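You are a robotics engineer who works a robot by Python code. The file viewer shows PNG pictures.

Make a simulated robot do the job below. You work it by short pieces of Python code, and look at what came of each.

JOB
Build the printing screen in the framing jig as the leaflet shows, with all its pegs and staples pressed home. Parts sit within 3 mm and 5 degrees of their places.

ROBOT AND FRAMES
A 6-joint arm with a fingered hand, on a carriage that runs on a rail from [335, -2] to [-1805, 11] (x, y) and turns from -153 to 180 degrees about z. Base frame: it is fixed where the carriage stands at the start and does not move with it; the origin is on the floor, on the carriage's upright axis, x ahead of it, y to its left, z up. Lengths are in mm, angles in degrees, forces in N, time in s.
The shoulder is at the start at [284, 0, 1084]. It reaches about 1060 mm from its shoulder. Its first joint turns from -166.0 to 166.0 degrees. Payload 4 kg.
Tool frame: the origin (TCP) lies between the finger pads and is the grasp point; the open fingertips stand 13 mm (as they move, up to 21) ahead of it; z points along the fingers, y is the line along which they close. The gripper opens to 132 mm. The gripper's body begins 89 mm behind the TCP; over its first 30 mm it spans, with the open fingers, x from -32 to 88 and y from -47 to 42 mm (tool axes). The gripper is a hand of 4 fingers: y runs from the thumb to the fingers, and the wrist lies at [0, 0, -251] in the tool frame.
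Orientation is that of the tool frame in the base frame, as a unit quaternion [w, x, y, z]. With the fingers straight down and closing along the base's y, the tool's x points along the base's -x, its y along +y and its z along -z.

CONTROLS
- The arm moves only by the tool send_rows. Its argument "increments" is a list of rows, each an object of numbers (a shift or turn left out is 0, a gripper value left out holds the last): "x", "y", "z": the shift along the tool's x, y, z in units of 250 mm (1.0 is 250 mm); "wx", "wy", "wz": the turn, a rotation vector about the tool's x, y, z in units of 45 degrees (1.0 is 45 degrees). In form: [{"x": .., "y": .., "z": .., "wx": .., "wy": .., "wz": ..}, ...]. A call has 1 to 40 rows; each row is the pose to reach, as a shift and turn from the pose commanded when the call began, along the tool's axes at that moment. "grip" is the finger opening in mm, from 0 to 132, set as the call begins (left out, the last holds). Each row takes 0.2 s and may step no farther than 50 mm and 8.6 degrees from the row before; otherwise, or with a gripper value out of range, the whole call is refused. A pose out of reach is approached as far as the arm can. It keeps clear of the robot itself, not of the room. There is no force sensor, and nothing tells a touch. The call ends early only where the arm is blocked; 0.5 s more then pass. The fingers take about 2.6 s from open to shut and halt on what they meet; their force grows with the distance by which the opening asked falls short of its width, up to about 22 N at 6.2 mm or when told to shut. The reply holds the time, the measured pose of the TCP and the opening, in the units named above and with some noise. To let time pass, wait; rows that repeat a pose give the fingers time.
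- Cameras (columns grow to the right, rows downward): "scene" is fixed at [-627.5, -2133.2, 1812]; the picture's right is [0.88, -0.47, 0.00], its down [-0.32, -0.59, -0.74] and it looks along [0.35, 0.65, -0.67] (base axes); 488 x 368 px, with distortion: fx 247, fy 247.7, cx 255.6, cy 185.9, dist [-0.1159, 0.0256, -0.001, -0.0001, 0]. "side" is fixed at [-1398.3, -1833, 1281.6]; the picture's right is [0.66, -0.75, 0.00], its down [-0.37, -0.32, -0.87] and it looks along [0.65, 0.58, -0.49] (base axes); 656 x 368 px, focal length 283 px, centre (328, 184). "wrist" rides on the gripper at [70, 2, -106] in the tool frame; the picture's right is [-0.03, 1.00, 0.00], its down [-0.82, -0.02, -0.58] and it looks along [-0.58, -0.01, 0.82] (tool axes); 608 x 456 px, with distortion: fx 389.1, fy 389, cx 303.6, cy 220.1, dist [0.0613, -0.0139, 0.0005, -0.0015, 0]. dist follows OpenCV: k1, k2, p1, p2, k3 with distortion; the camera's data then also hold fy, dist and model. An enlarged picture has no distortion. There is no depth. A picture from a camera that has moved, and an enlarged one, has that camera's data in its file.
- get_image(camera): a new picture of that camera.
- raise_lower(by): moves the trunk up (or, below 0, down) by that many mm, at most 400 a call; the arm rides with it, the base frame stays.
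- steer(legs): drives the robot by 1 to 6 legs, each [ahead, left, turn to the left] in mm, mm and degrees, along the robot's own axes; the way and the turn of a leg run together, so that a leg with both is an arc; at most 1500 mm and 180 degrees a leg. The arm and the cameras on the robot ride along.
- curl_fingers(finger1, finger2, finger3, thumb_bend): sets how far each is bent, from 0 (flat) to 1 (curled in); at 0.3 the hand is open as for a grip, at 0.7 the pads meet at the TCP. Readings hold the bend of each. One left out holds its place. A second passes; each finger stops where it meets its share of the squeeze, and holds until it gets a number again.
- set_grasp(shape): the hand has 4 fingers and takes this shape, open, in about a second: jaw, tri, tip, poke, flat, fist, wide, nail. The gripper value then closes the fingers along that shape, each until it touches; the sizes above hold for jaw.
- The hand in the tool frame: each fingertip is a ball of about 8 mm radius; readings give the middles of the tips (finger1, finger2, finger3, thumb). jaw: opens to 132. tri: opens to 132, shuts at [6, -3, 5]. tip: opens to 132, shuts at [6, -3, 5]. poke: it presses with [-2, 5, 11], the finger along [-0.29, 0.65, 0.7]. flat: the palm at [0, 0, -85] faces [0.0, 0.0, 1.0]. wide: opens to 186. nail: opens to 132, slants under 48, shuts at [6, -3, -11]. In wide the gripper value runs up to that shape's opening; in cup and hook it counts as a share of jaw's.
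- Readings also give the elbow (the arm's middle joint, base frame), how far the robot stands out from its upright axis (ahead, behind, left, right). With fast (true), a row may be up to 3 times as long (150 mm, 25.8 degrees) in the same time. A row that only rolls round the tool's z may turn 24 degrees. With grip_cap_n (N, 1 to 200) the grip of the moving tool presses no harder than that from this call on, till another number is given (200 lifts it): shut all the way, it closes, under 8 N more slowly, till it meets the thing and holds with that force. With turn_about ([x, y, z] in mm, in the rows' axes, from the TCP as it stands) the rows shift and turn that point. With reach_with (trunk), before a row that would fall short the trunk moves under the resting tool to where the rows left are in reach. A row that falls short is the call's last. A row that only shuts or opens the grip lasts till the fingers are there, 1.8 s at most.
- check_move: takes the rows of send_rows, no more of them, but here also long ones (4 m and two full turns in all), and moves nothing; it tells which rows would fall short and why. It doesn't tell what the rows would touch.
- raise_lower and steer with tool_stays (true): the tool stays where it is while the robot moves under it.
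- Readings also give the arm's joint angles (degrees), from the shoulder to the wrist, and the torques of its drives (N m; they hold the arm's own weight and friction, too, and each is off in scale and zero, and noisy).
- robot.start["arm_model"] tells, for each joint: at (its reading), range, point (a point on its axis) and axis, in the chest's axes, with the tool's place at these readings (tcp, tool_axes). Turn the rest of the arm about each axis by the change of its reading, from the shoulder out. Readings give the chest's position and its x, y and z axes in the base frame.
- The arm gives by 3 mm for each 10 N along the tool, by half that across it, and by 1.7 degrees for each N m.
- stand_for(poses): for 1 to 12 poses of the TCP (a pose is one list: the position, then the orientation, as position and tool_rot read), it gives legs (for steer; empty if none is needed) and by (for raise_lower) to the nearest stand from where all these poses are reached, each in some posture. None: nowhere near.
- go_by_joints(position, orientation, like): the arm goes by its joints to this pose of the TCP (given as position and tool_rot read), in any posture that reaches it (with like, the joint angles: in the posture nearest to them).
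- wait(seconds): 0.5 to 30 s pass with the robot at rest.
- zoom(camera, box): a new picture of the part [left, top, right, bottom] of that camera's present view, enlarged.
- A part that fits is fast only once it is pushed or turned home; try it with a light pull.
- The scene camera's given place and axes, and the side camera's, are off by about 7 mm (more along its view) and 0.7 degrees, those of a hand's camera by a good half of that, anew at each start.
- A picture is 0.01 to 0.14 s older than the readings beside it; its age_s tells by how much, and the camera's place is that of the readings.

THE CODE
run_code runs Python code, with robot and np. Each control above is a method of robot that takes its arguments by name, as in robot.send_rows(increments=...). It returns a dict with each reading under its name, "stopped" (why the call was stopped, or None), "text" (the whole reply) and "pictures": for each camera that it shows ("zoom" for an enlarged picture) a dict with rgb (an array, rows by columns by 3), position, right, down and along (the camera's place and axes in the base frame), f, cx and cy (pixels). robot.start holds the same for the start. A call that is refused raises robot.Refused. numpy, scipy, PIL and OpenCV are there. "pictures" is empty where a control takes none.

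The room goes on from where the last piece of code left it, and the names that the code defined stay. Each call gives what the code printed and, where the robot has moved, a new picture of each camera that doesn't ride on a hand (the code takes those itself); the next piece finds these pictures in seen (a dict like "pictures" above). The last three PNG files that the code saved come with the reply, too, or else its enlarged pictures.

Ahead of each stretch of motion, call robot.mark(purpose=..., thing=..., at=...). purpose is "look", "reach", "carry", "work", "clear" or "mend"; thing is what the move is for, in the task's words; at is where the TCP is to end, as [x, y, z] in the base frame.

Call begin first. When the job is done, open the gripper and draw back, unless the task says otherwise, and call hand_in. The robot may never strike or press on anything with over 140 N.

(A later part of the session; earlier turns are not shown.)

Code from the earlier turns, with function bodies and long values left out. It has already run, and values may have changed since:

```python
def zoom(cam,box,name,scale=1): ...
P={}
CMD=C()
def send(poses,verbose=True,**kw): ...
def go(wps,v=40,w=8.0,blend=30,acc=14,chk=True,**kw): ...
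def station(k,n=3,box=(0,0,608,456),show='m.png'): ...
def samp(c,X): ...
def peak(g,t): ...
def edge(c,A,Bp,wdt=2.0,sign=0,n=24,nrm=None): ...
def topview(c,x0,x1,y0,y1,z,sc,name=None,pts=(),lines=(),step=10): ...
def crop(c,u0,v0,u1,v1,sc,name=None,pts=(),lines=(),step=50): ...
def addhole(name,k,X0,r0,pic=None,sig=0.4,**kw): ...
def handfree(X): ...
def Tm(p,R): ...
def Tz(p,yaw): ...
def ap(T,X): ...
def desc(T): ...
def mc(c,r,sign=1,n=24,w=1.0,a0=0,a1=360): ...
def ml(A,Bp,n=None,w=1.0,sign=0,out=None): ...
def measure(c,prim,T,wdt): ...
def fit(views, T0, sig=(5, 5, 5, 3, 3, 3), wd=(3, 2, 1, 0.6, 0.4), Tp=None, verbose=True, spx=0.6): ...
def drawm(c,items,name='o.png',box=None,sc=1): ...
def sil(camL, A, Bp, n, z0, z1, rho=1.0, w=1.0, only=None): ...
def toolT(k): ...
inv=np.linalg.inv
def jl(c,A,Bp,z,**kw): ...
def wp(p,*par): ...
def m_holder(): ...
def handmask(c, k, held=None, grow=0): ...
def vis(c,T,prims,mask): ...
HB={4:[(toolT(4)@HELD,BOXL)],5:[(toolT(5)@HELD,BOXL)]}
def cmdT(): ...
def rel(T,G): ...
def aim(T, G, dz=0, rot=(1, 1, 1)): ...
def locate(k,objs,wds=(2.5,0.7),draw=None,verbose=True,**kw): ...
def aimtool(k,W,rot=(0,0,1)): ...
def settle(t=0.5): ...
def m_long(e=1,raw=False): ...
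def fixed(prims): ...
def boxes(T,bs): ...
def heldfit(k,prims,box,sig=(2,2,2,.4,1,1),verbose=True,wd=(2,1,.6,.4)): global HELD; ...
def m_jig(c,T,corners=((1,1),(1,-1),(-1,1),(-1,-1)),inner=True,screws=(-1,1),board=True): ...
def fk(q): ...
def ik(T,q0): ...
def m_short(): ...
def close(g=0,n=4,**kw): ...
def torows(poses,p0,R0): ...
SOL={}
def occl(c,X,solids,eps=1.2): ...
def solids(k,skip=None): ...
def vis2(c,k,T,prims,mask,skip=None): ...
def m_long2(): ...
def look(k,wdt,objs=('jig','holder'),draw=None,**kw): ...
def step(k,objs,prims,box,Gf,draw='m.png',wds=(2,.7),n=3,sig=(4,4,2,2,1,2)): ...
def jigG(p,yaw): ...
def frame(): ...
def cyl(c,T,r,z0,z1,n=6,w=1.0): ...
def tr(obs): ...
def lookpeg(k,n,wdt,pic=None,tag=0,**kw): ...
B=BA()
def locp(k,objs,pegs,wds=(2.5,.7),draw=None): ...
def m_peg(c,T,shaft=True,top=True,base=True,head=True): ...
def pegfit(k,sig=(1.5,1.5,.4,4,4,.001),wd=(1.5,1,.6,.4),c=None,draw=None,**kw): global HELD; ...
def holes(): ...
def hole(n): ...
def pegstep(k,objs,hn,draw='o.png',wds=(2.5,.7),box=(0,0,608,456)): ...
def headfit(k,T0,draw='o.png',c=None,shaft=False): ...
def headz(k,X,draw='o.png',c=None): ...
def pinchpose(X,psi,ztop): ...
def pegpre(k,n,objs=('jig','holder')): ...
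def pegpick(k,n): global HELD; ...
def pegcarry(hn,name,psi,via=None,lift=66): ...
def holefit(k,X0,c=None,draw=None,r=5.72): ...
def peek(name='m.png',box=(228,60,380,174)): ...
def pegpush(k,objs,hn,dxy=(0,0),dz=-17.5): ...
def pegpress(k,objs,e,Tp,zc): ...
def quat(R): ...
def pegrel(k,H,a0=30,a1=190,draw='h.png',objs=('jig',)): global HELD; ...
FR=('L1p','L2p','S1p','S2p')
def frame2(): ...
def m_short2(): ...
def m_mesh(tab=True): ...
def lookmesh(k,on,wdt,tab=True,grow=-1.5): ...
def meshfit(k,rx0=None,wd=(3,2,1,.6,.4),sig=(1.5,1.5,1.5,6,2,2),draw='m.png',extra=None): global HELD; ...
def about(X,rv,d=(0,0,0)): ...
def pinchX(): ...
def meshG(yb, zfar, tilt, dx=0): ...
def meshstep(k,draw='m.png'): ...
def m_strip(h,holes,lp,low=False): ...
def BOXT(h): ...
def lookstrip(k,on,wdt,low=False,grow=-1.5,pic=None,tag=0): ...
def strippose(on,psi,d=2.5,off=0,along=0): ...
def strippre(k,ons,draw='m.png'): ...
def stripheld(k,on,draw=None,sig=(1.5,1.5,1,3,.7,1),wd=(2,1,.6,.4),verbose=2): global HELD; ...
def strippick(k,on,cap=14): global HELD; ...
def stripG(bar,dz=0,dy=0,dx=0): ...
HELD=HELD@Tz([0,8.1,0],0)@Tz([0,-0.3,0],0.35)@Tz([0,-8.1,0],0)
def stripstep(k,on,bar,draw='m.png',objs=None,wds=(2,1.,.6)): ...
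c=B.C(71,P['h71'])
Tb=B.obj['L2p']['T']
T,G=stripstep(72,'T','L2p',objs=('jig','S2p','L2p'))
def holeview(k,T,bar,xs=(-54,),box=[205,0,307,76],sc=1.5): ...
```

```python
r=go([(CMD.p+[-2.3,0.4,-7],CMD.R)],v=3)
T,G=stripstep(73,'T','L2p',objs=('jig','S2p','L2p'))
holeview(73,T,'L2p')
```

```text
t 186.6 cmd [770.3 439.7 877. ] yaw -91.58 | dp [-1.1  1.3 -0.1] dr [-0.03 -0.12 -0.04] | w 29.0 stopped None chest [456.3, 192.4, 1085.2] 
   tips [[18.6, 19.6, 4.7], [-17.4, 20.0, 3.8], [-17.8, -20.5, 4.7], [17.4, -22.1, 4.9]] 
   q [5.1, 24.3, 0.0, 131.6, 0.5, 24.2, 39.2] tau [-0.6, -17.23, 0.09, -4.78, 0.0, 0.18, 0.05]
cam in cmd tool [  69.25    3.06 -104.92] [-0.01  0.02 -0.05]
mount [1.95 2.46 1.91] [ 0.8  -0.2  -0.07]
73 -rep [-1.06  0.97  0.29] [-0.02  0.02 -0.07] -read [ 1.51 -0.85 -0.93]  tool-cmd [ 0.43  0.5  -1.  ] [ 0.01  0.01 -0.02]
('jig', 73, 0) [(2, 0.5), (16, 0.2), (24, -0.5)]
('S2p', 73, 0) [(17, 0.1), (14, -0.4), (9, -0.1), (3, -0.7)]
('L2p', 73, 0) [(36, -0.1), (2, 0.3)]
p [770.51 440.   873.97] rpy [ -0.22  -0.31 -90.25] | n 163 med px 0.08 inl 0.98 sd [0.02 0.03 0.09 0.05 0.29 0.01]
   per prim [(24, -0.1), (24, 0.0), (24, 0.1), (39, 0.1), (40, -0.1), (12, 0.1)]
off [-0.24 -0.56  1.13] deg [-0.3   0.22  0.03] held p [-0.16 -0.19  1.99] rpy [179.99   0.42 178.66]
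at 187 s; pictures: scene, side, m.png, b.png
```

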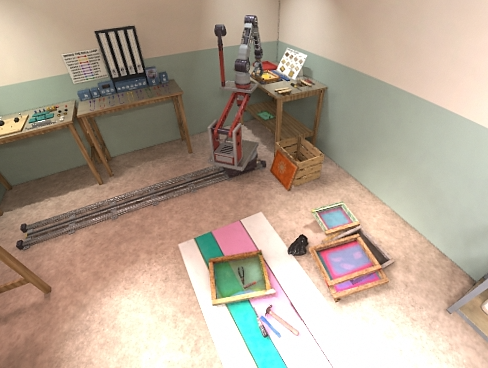

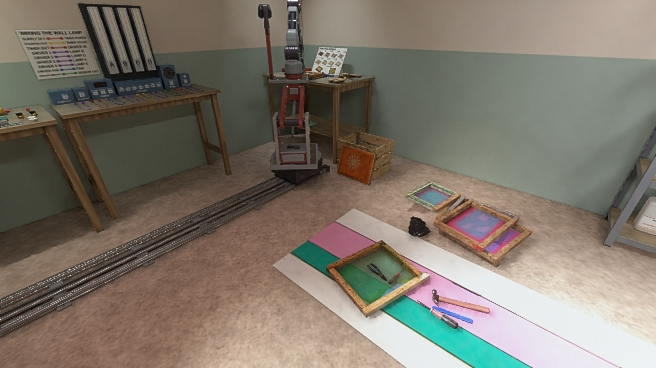

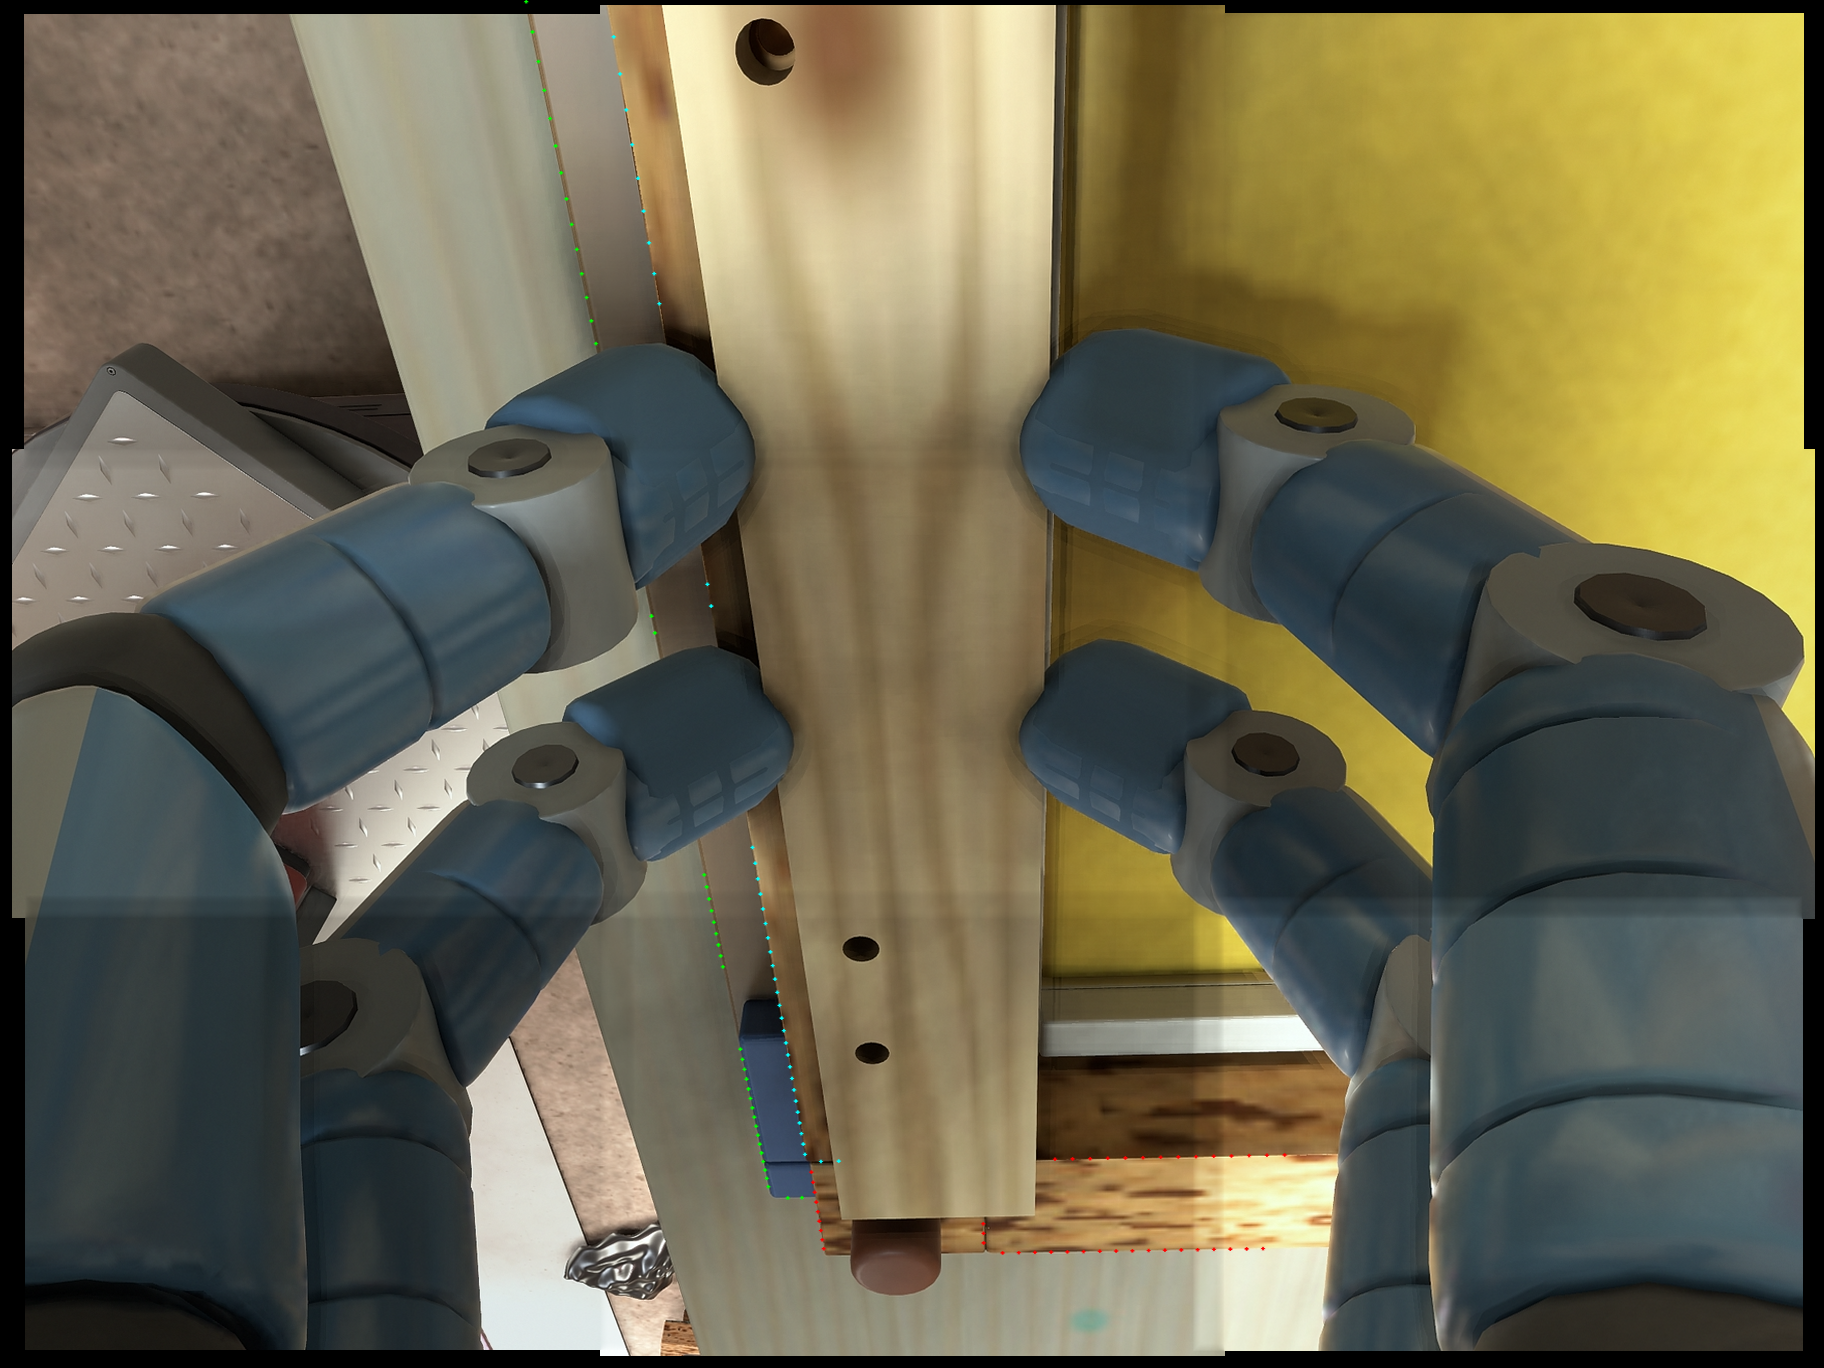

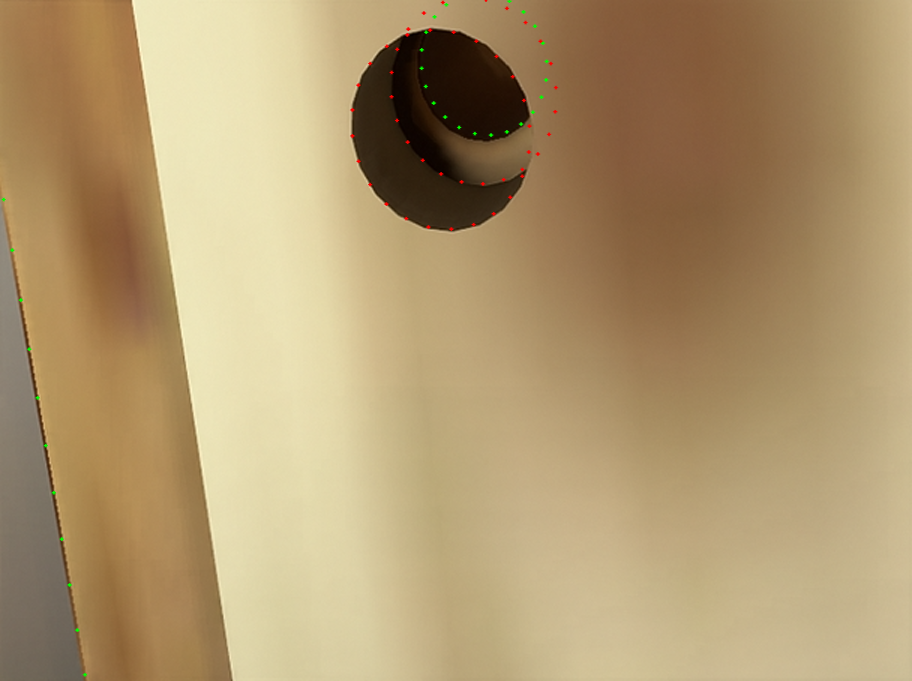

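```python
r=go([(CMD.p+[0.15,0.35,-1.0],CMD.R)],v=2)
robot.mark(purpose='clear',thing='first long strip',at=list((CMD.p+[0,0,30]).round(1)))
r=close(40,n=3)
T,G=stripstep(74,'T','L2p',objs=('jig','S2p','L2p'))
holeview(74,T,'L2p')
```

```text
t 187.0 cmd [770.4 440.  876. ] yaw -91.58 | dp [-1.3  1.   0.6] dr [ 0.06 -0.04 -0.04] | w 29.2 stopped None chest [456.3, 192.3, 1085.2] 
   tips [[18.6, 19.6, 4.7], [-17.4, 20.0, 3.8], [-18.0, -21.5, 3.9], [17.4, -22.1, 4.9]] 
   q [5.1, 24.4, 0.0, 131.6, 0.5, 24.2, 39.2] tau [-1.07, -15.82, -0.05, -4.66, 0.0, 0.04, 0.09]
t 188.6 cmd [770.4 440.  876. ] yaw -91.58 | dp [-0.4  1.  -1.3] dr [-0.03 -0.12 -0.04] | w 40.6 stopped None chest [456.3, 192.4, 1085.1] 
   tips [[18.7, 27.9, 5.2], [-18.0, 26.7, 5.2], [-17.2, -28.0, 5.2], [17.9, -27.7, 4.9]] 
   q [5.1, 24.5, 0.0, 131.7, 0.5, 24.0, 39.2] tau [-0.91, -17.08, 0.19, -4.63, 0.02, 0.03, 0.07]
cam in cmd tool [  69.89    2.69 -105.21] [ 0.01 -0.01  0.08]
mount [1.94 2.47 1.91] [ 0.8  -0.19 -0.07]
74 -rep [-0.88  0.43 -0.08] [0.   0.02 0.02] -read [ 0.62 -0.42  0.21]  tool-cmd [ 0.19  0.57 -1.06] [-0.01  0.02 -0.06]
('jig', 74, 0) [(2, 0.5), (16, -0.0), (27, 0.2)]
('S2p', 74, 0) [(19, 0.1), (16, -0.2), (9, 0.1), (4, -0.9)]
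('L2p', 74, 0) [(42, -0.1), (2, -0.7)]
p [771.61 440.4  873.34] rpy [ -0.26  -0.   -89.72] | n 185 med px 0.07 inl 0.99 sd [0.02 0.03 0.08 0.05 0.28 0.01]
   per prim [(23, -0.1), (24, 0.0), (24, 0.1), (53, 0.1), (49, -0.1), (12, 0.1)]
off [ 0.84 -0.24  0.51] deg [0.01 0.26 0.57] held p [-0.16  1.    1.57] rpy [179.96   0.1  178.08]
at 189 s; pictures: scene, side, m.png, b.png
```

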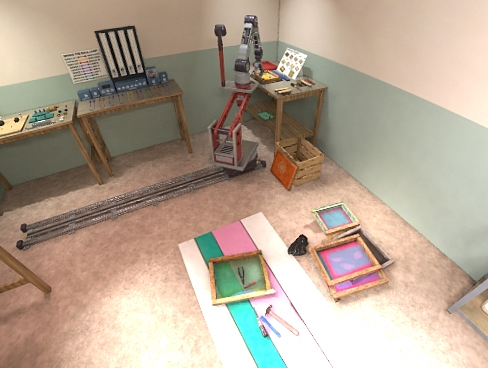

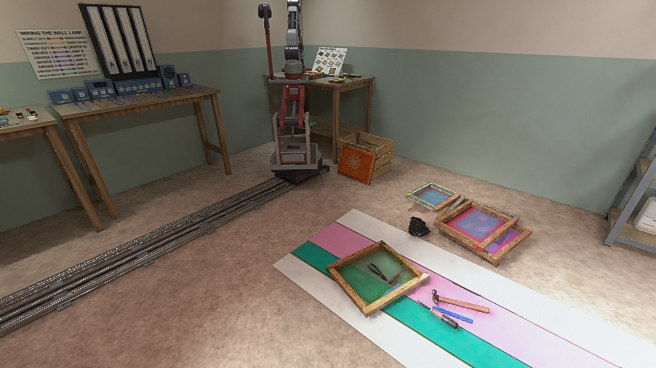

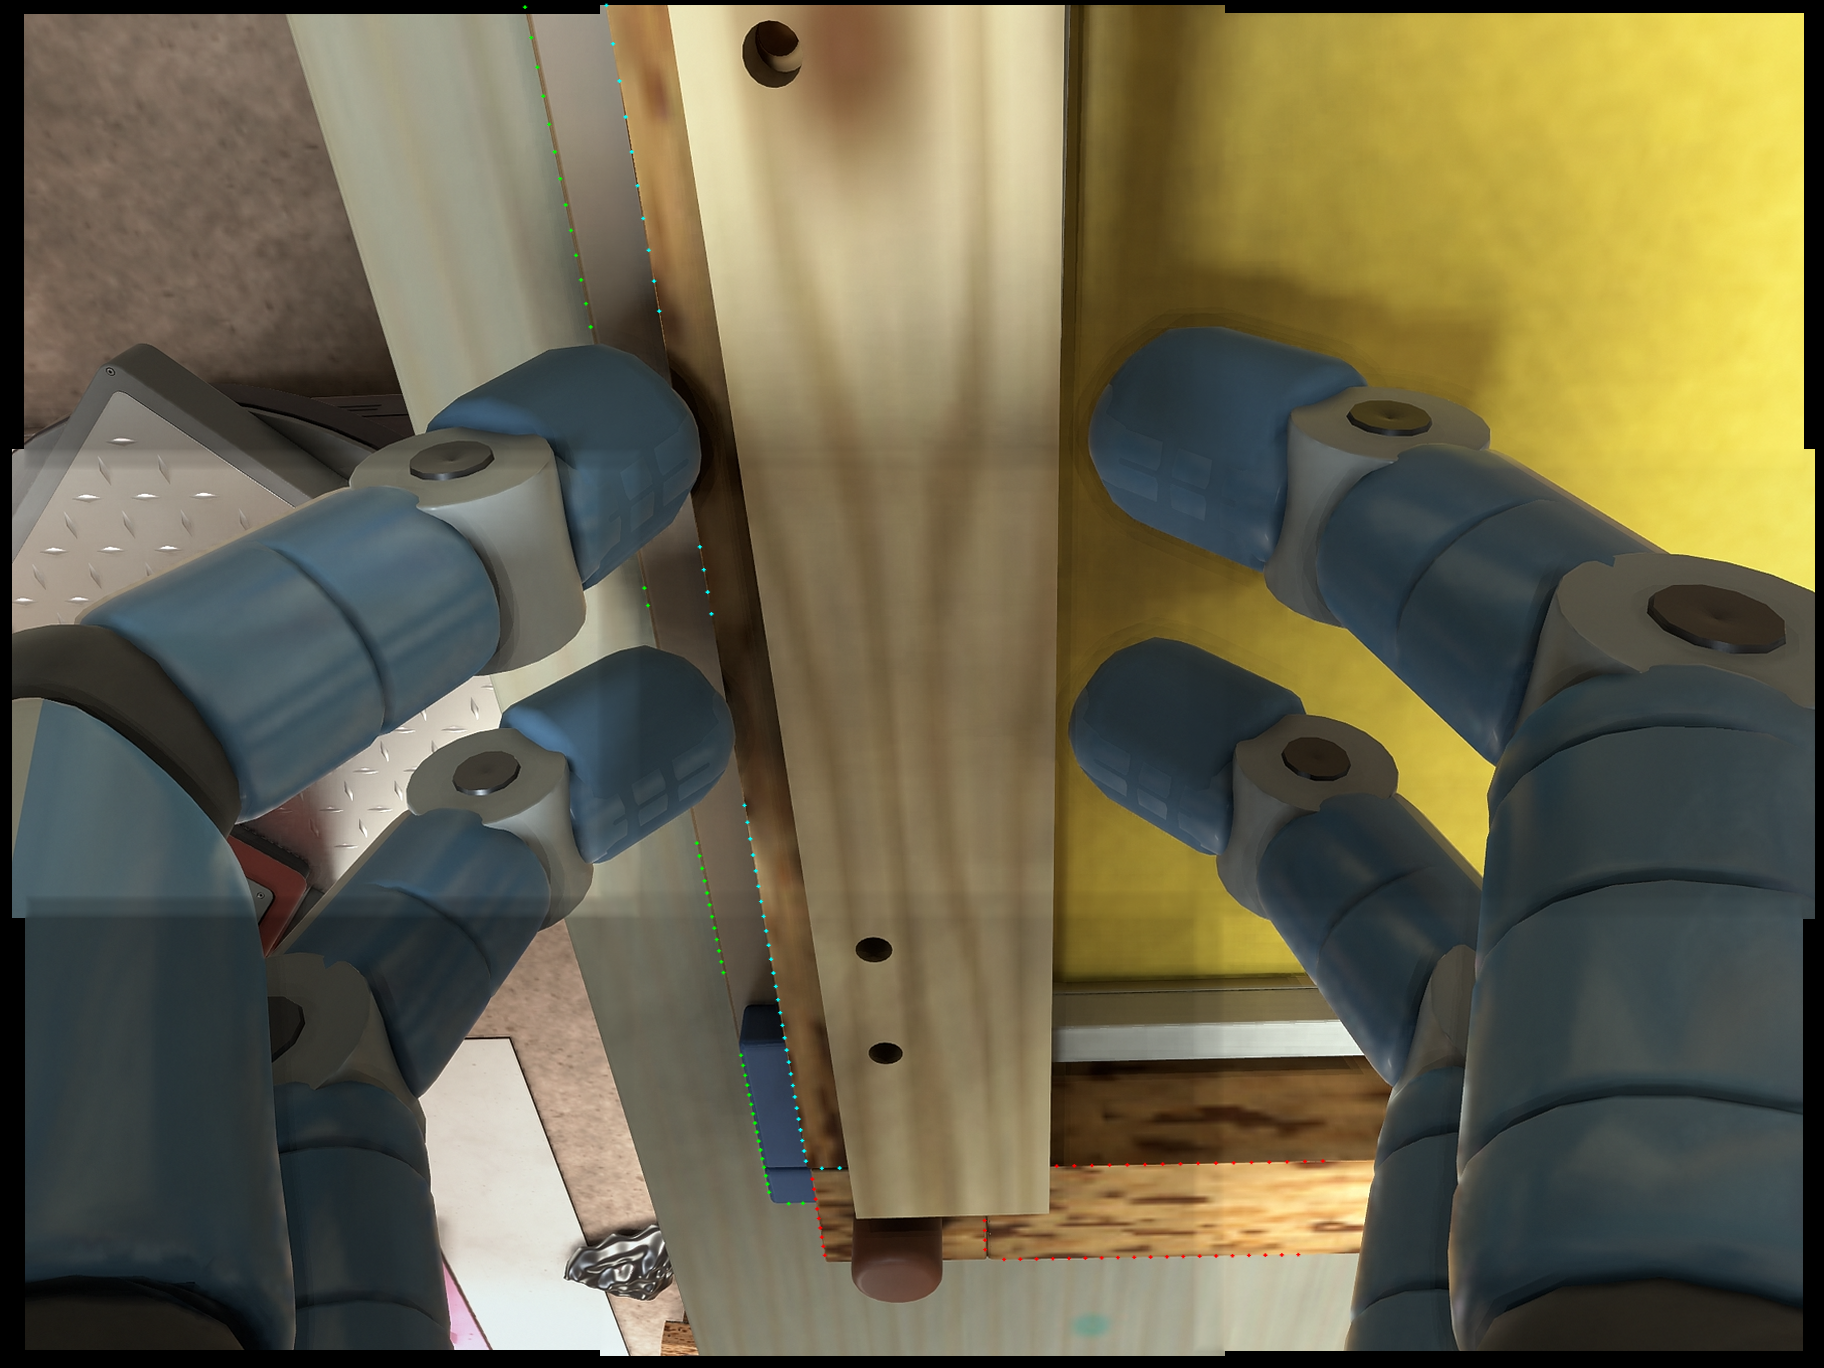

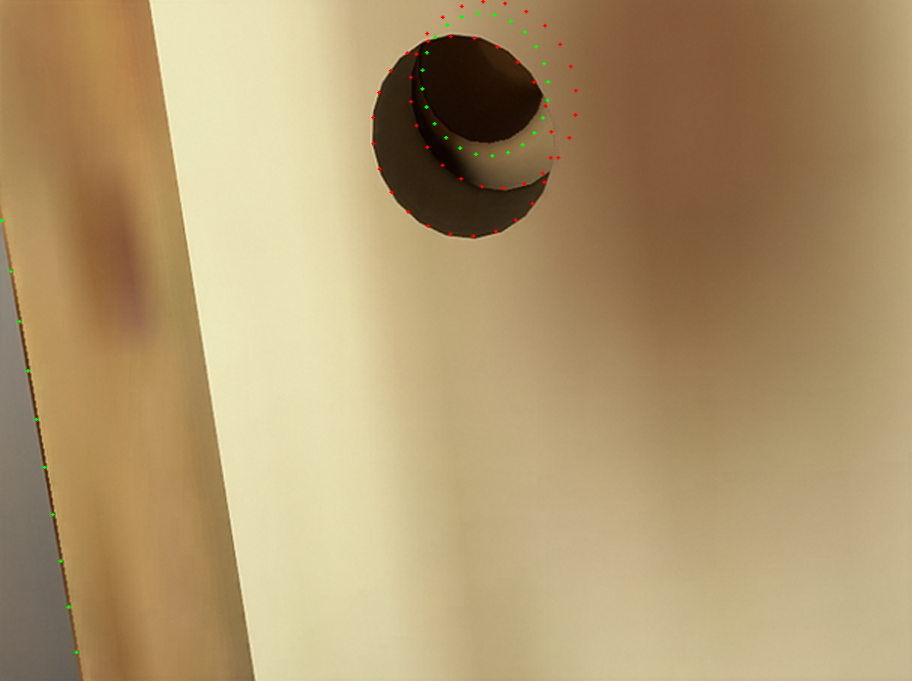

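```python
Ts=T.copy()
robot.mark(purpose='work',thing='first long strip',at=list((CMD.p+[-3,0,0.8]).round(1)))
r=go([(CMD.p+[-3.0,0,0.8],CMD.R)],v=2)
HELD=inv(Tm(CMD.p+[0.2,0.5,-0.7],CMD.R))@Ts
T,G=stripstep(75,'T','L2p',objs=('jig','S2p','L2p'))
holeview(75,T,'L2p')
```

```text
t 189.3 cmd [767.4 440.  876.8] yaw -91.58 | dp [ 0.4 -0.  -0.8] dr [-0.03 -0.12 -0.04] | w 40.9 stopped None chest [456.4, 192.3, 1085.1] 
   tips [[18.7, 27.9, 5.2], [-18.0, 28.0, 5.1], [-17.2, -28.0, 5.2], [17.7, -27.6, 5.0]] 
   q [4.9, 24.2, 0.0, 132.0, 0.5, 23.9, 39.5] tau [-0.45, -16.53, 0.03, -4.72, 0.05, 0.02, 0.06]
cam in cmd tool [  68.97    2.01 -104.81] [ 0.01 -0.08  0.02]
mount [1.93 2.46 1.91] [ 0.8  -0.19 -0.07]
75 -rep [-0.03  0.64 -0.04] [ 0.01 -0.01 -0.  ] -read [ 0.05 -0.23 -0.56]  tool-cmd [ 0.43 -0.24 -1.33] [-0.08  0.   -0.02]
('jig', 75, 0) [(2, 0.1), (16, -0.3), (2, 1.2), (27, 0.5)]
('S2p', 75, 0) [(18, 0.1), (15, -0.2), (9, -0.1), (4, -0.6)]
('L2p', 75, 0) [(44, -0.0), (2, -0.7)]
p [771.32 439.76 872.79] rpy [ -0.29  -0.08 -89.74] | n 179 med px 0.06 inl 0.99 sd [0.02 0.03 0.09 0.05 0.27 0.01]
   per prim [(23, -0.1), (24, 0.0), (24, 0.1), (53, 0.1), (43, -0.1), (12, 0.1)]
off [ 0.56 -0.87 -0.03] deg [-0.07  0.29  0.55] held p [0.09 3.48 2.64] rpy [179.91   0.11 178.14]
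at 189 s; pictures: scene, side, m.png, b.png
```

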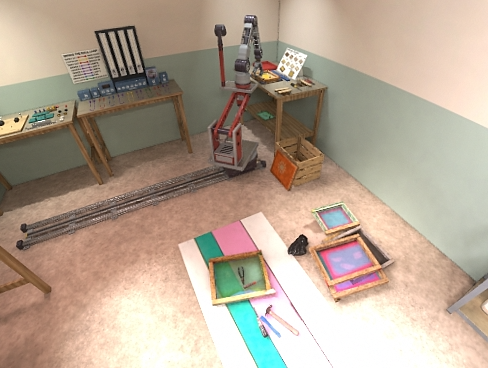

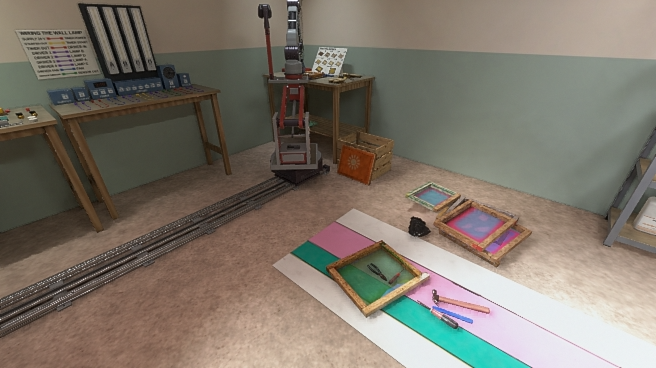

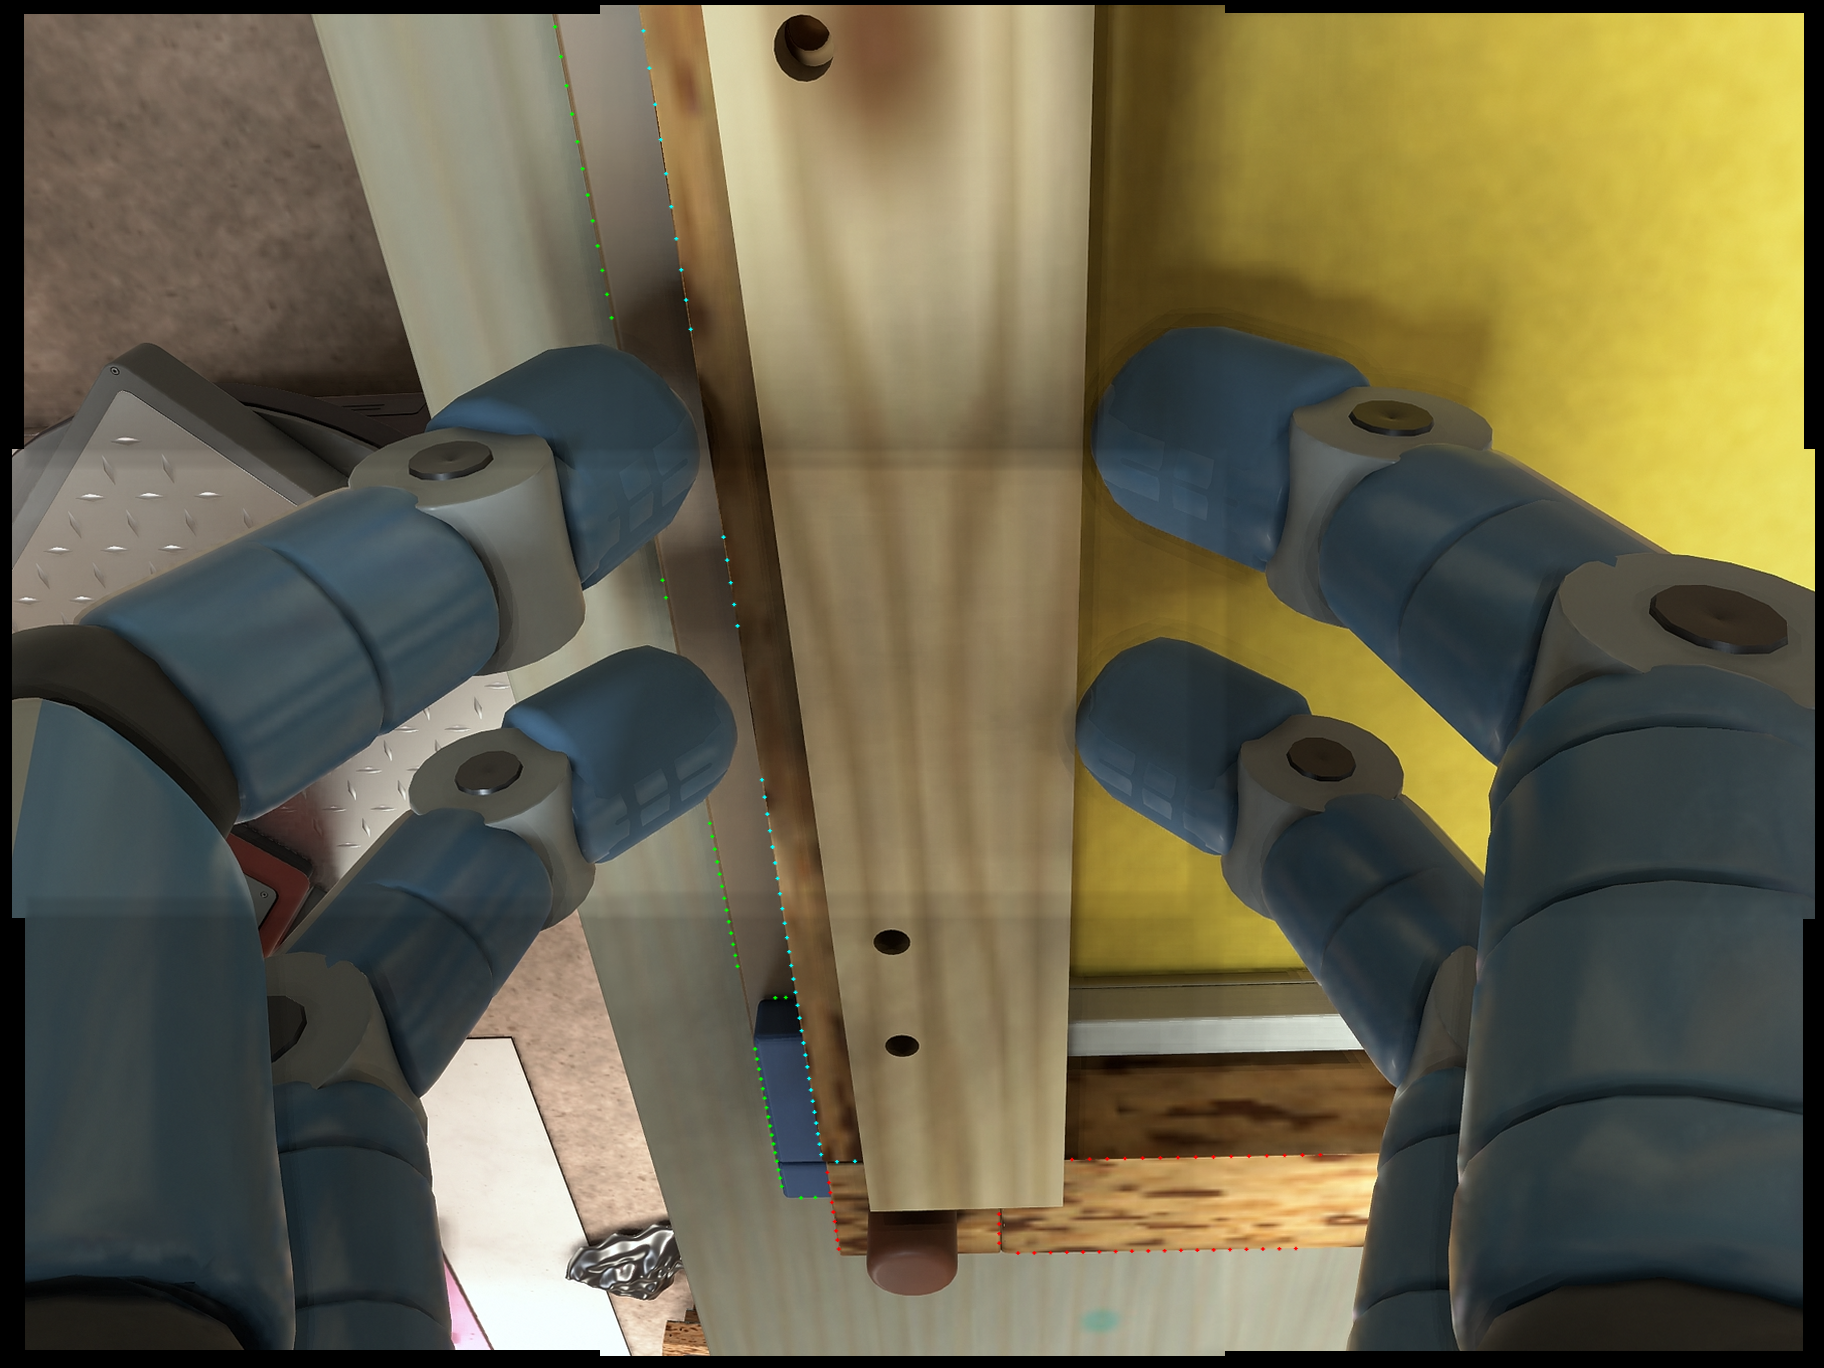

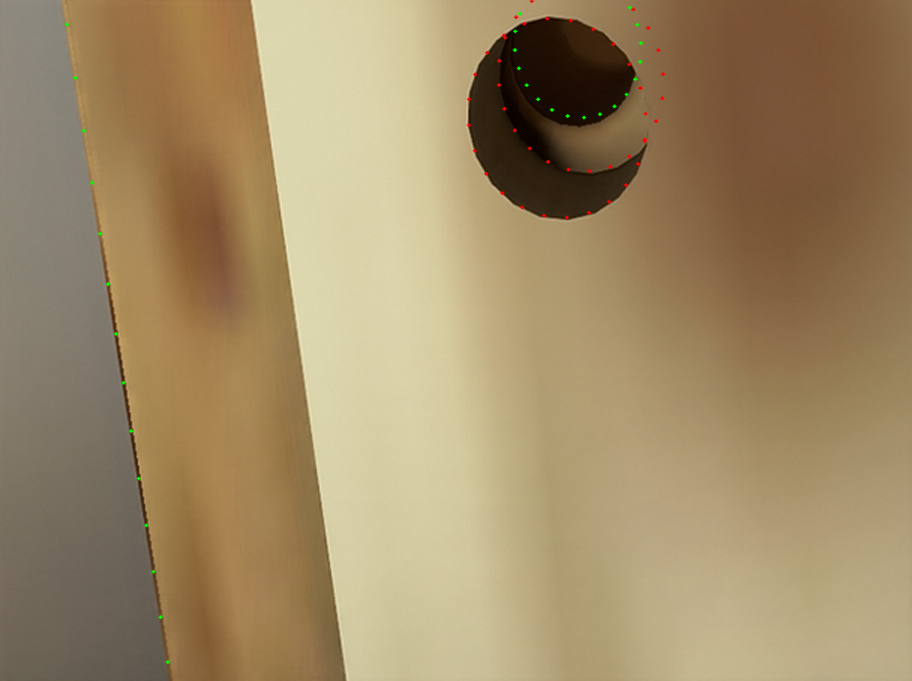

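```python
Ts=T.copy()
r=go([(CMD.p+[-1.2,0.4,0],CMD.R)],v=1.5)
HELD=inv(Tm(CMD.p+[0.2,0,-1],CMD.R))@Ts@Tz([0,-0.6,0],-0.3)
T,G=stripstep(76,'T','L2p',objs=('jig','S2p','L2p'),draw=None)
holeview(76,T,'L2p')
```

```text
t 189.8 cmd [766.2 440.4 876.8] yaw -91.58 | dp [ 1.1  0.4 -1.5] dr [-0.03 -0.12 -0.04] | w 40.9 stopped None chest [456.3, 192.4, 1085.2] 
   tips [[18.7, 27.9, 5.2], [-18.0, 28.0, 5.1], [-17.2, -28.0, 5.2], [17.7, -27.6, 5.0]] 
   q [4.6, 24.1, 0.0, 132.2, 0.5, 23.8, 39.8] tau [-1.13, -16.74, 0.12, -4.32, -0.08, 0.02, 0.14]
cam in cmd tool [  70.75    1.26 -104.71] [-0.01 -0.04  0.07]
mount [1.92 2.46 1.91] [ 0.8  -0.19 -0.07]
76 -rep [ 0.18 -0.24  0.35] [-0.03 -0.01  0.01] -read [-1.15  0.31  0.41]  tool-cmd [-0.08  0.7  -1.06] [-0.07 -0.01 -0.06]
('jig', 76, 0) [(2, 0.5), (16, -0.9), (2, 0.4), (29, 0.3)]
('S2p', 76, 0) [(18, 0.1), (16, -0.1), (9, -0.1), (5, -0.7)]
('L2p', 76, 0) [(49, -0.1)]
p [769.98 440.67 873.11] rpy [ -0.22  -0.06 -90.23] | n 180 med px 0.08 inl 0.97 sd [0.02 0.03 0.09 0.05 0.27 0.01]
   per prim [(24, -0.1), (24, 0.0), (24, 0.1), (53, 0.0), (43, -0.1), (12, 0.1)]
off [-0.8   0.11  0.29] deg [-0.05  0.22  0.07] held p [-0.33  3.85  2.59] rpy [179.97   0.1  178.59]
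at 190 s; pictures: scene, side, b.png
```

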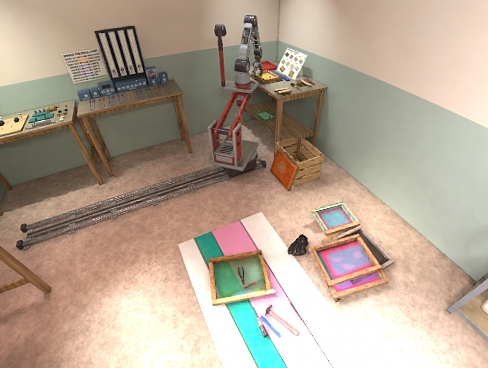

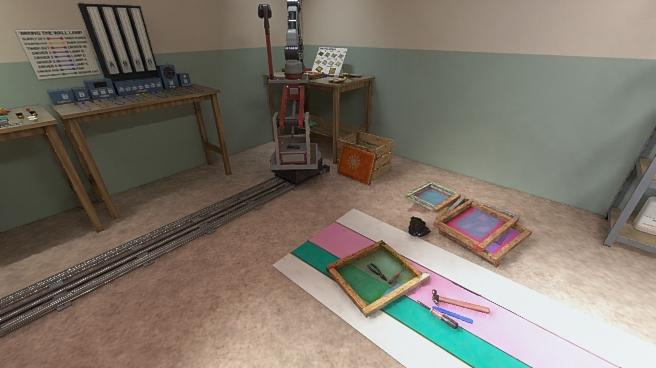

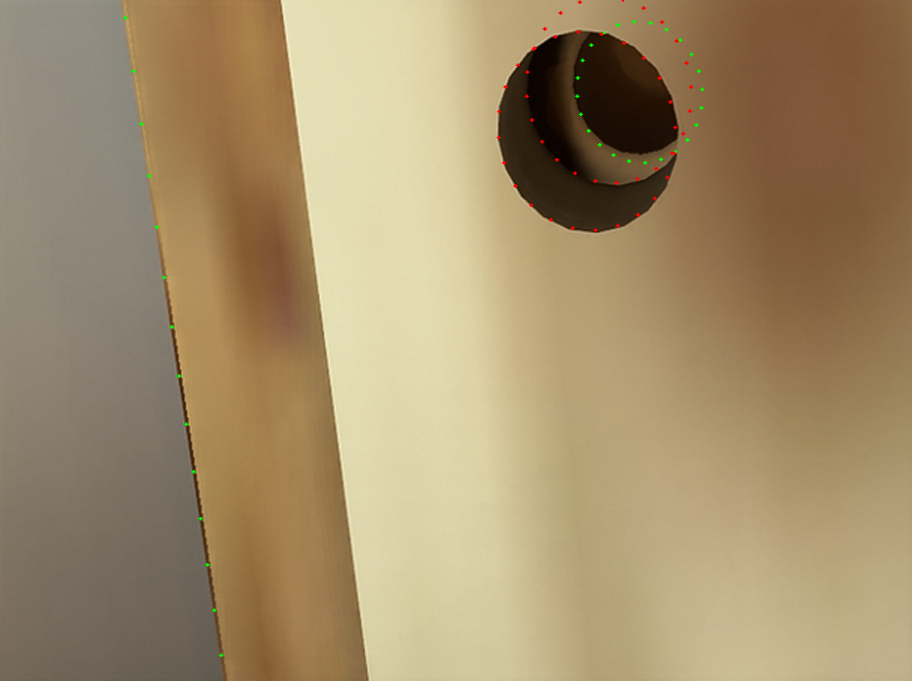

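```python
B.obj['TA']=dict(T=T.copy(),lev=('bartop',21.2,0.4));SOL['TA']=(BOXT(119.1),76,1e9)
HB.pop(76,None);lookstrip(76,'TA',.6);B.solve(it=5,verbose=False)
p0=CMD.p.copy();R0=CMD.R.copy()
robot.mark(purpose='clear',thing='first long strip',at=list((p0+[2,0,30]).round(1)))
r=send([(p0+d,R0) for d in ([1.5,0,2.5],[2.5,0,9],[3,0,19])],verbose=False,grip=43)
p,R=strippose('TB@0',-90.1,d=1.7);p=p-[-1.2,0.2,0.7]
robot.mark(purpose='reach',thing='second long strip',at=list(p.round(1)))
r=go([(p0+[12,-10,52],R0),(p+[0,0,58],R),(p,R)],v=[22,42,12],blend=25)
strippre(77,('TB@0',))
```

```text
t 195.1 cmd [1155.1   66.9  856.1] yaw -90.10 | dp [-0.8  0.6  1.3] dr [ 0.32 -0.32 -0.06] | w 44.4 stopped None chest [456.3, 192.4, 1085.2] 
   tips [[18.2, 29.6, 4.5], [-17.8, 28.4, 4.4], [-17.8, -30.5, 4.4], [18.3, -28.7, 4.8]] 
   q [53.4, 56.2, 0.0, 68.1, 0.4, 55.5, -10.3] tau [-0.83, -29.68, 0.07, -8.17, -0.02, 0.08, 0.11]
cam in cmd tool [  68.95   -0.69 -107.76] [-0.35  0.25  0.11]
77 -rep [ 0.45  0.61 -0.19] [ 0.04 -0.01  0.04] -read [-0.41 -0.15 -0.25]  tool-cmd [-1.19  0.4   1.01] [ 0.29 -0.35 -0.08]
('TB@0', 77, 0) [(24, -0.1), (24, 0.0), (24, 0.0), (51, 0.1), (53, -0.1), (12, -1.3)]
['p [1145.72   67.21  853.95] rpy [  0.   -0.  -90.4]'] 
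in tool p [-0.21 -0.09  3.2 ] rpy [ 179.65    0.29 -179.78]
at 195 s; pictures: scene, side, m.png
```

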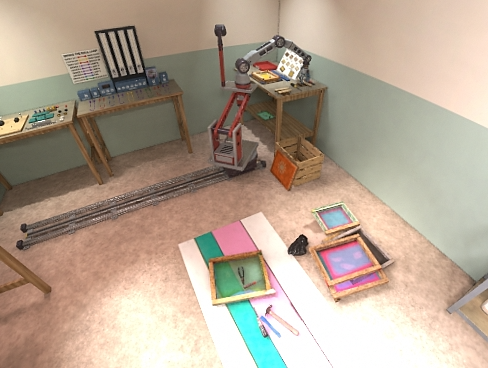

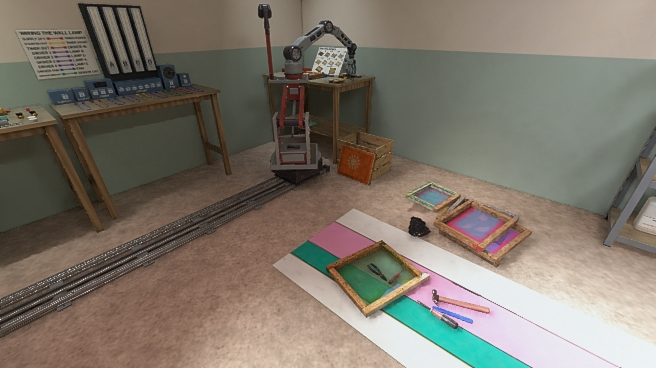

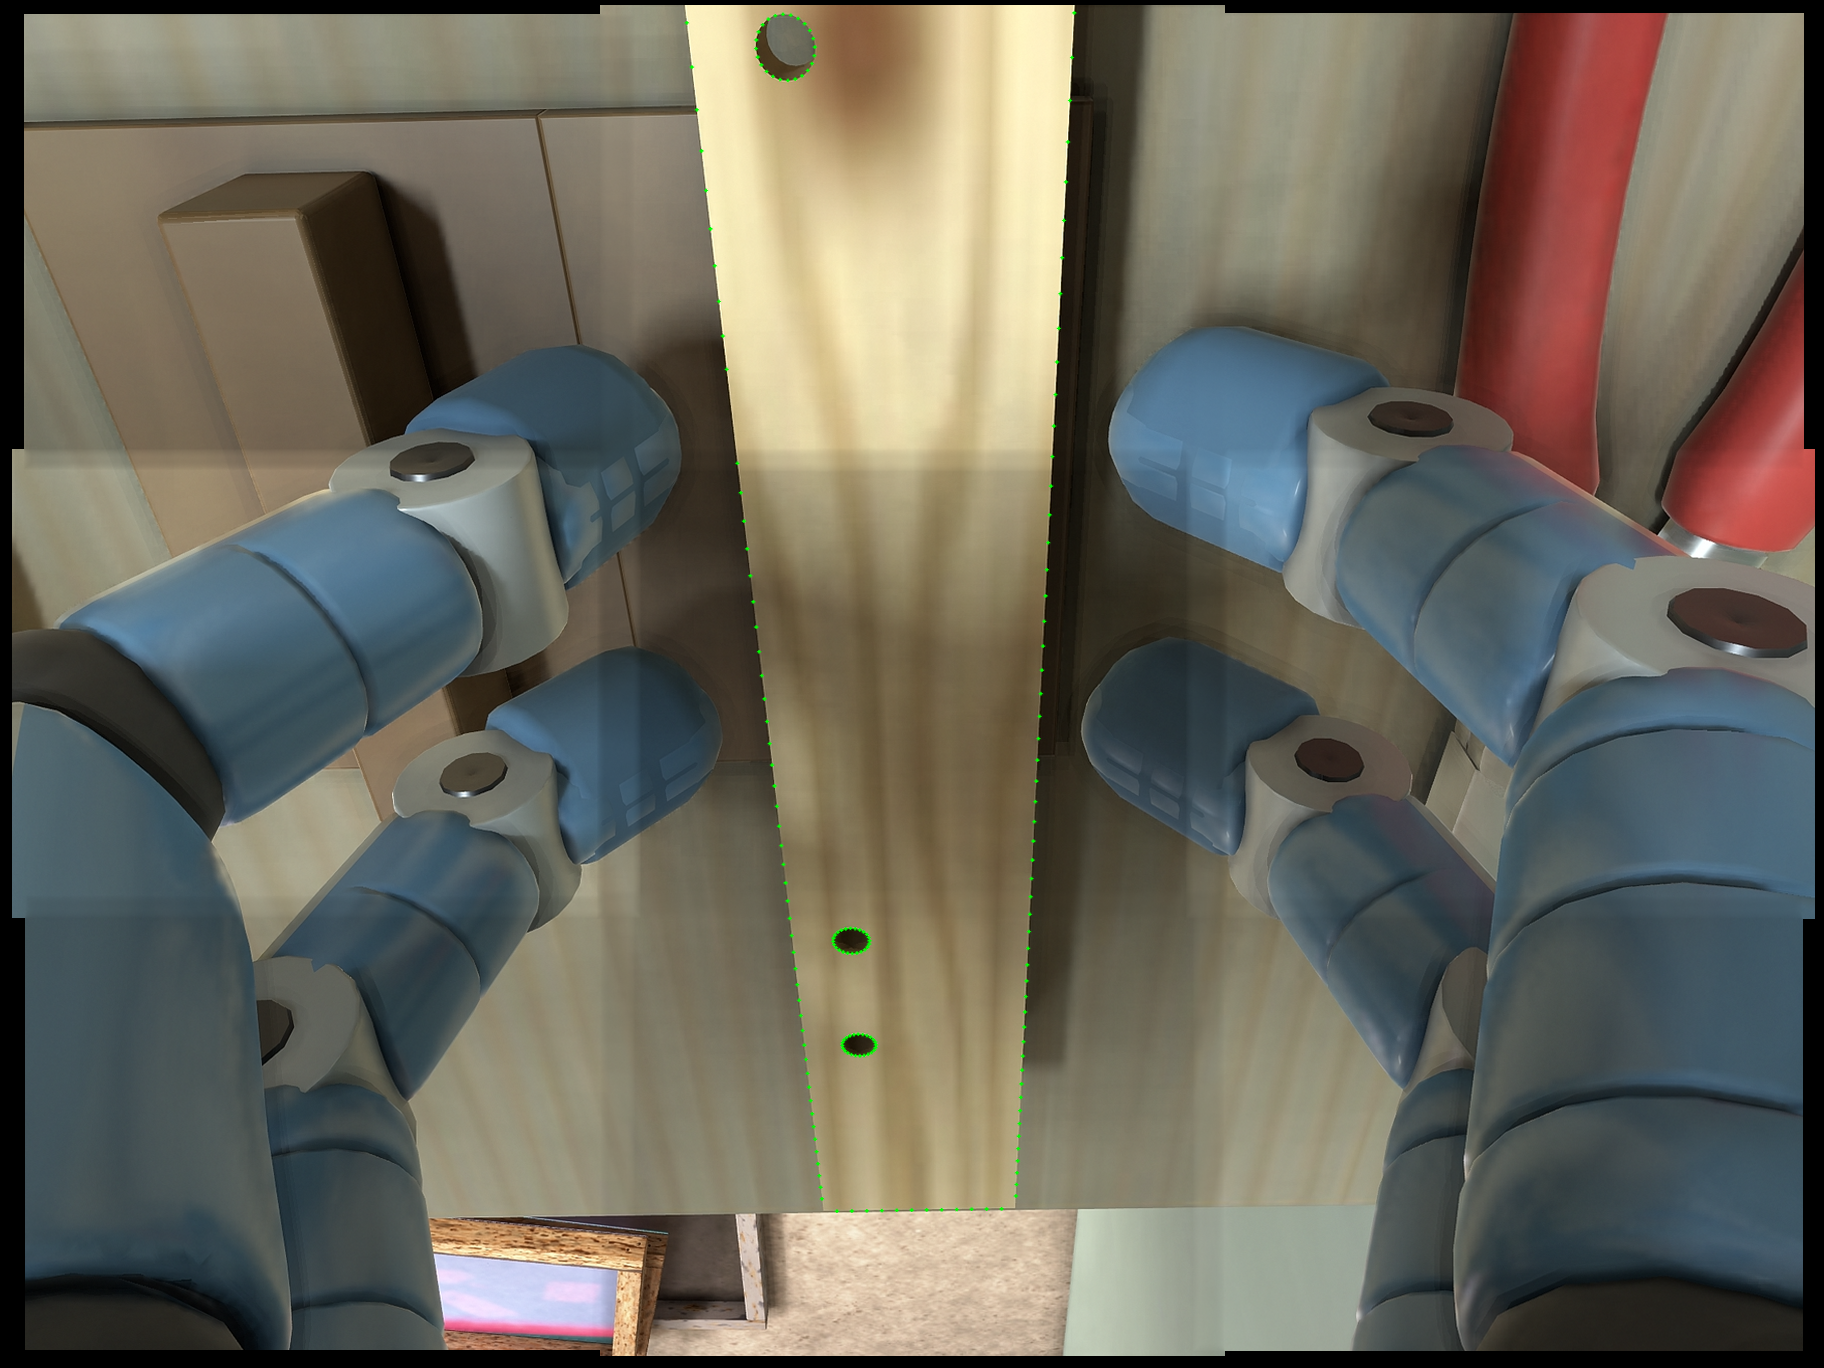

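```python
def strippick(k,on,cap=14):
    global HELD
    r=close(0,n=4,grip_cap_n=cap)
    s=station(k,show=None);B.add_station(k,s)
    B.cam[k]['p']=B.cam[k-1]['p'].copy();B.cam[k]['R']=B.cam[k-1]['R'].copy()
    SOL[on]=(SOL[on][0],SOL[on][1],k-1);HELD=inv(toolT(k))@B.obj[on]['T']
    T=stripheld(k,on,draw='m.png',wd=(4,3,2,1,.6,.4));print(desc(T),'held',desc(HELD@Tz([0,8.1,0],0)));B.cam.pop(k);return T
T=strippick(78,'TB@0',cap=12)
```

```text
t 196.8 cmd [1155.1   66.9  856.1] yaw -90.10 | dp [-0.6  0.7  1.2] dr [ 0.24 -0.24 -0.06] | w 30.6 stopped None chest [456.4, 192.4, 1085.1] 
   tips [[18.4, 20.8, 4.8], [-18.3, 22.0, 3.6], [-17.7, -21.5, 3.9], [17.6, -21.6, 4.2]] 
   q [53.4, 56.2, 0.0, 68.0, 0.4, 55.5, -10.3] tau [-0.89, -30.04, -0.09, -8.33, 0.0, 0.09, 0.07]
cam in cmd tool [  69.15   -0.49 -107.66] [-0.34  0.24  0.11]
p [1153.95   66.99  854.46] rpy [ -0.24   0.09 -89.39] | n 165 med px 0.13 inl 1.00 sd [0.02 0.03 0.09 0.05 0.3  0.01]
   per prim [(24, -0.2), (24, -0.1), (24, 0.0), (40, 0.1), (41, -0.2), (12, 0.1)]
p [1145.85   66.91  854.5 ] rpy [ -0.24   0.09 -89.39] held p [-0.37  0.04  2.69] rpy [179.4    0.2  179.21]
at 197 s; pictures: scene, side, m.png
```

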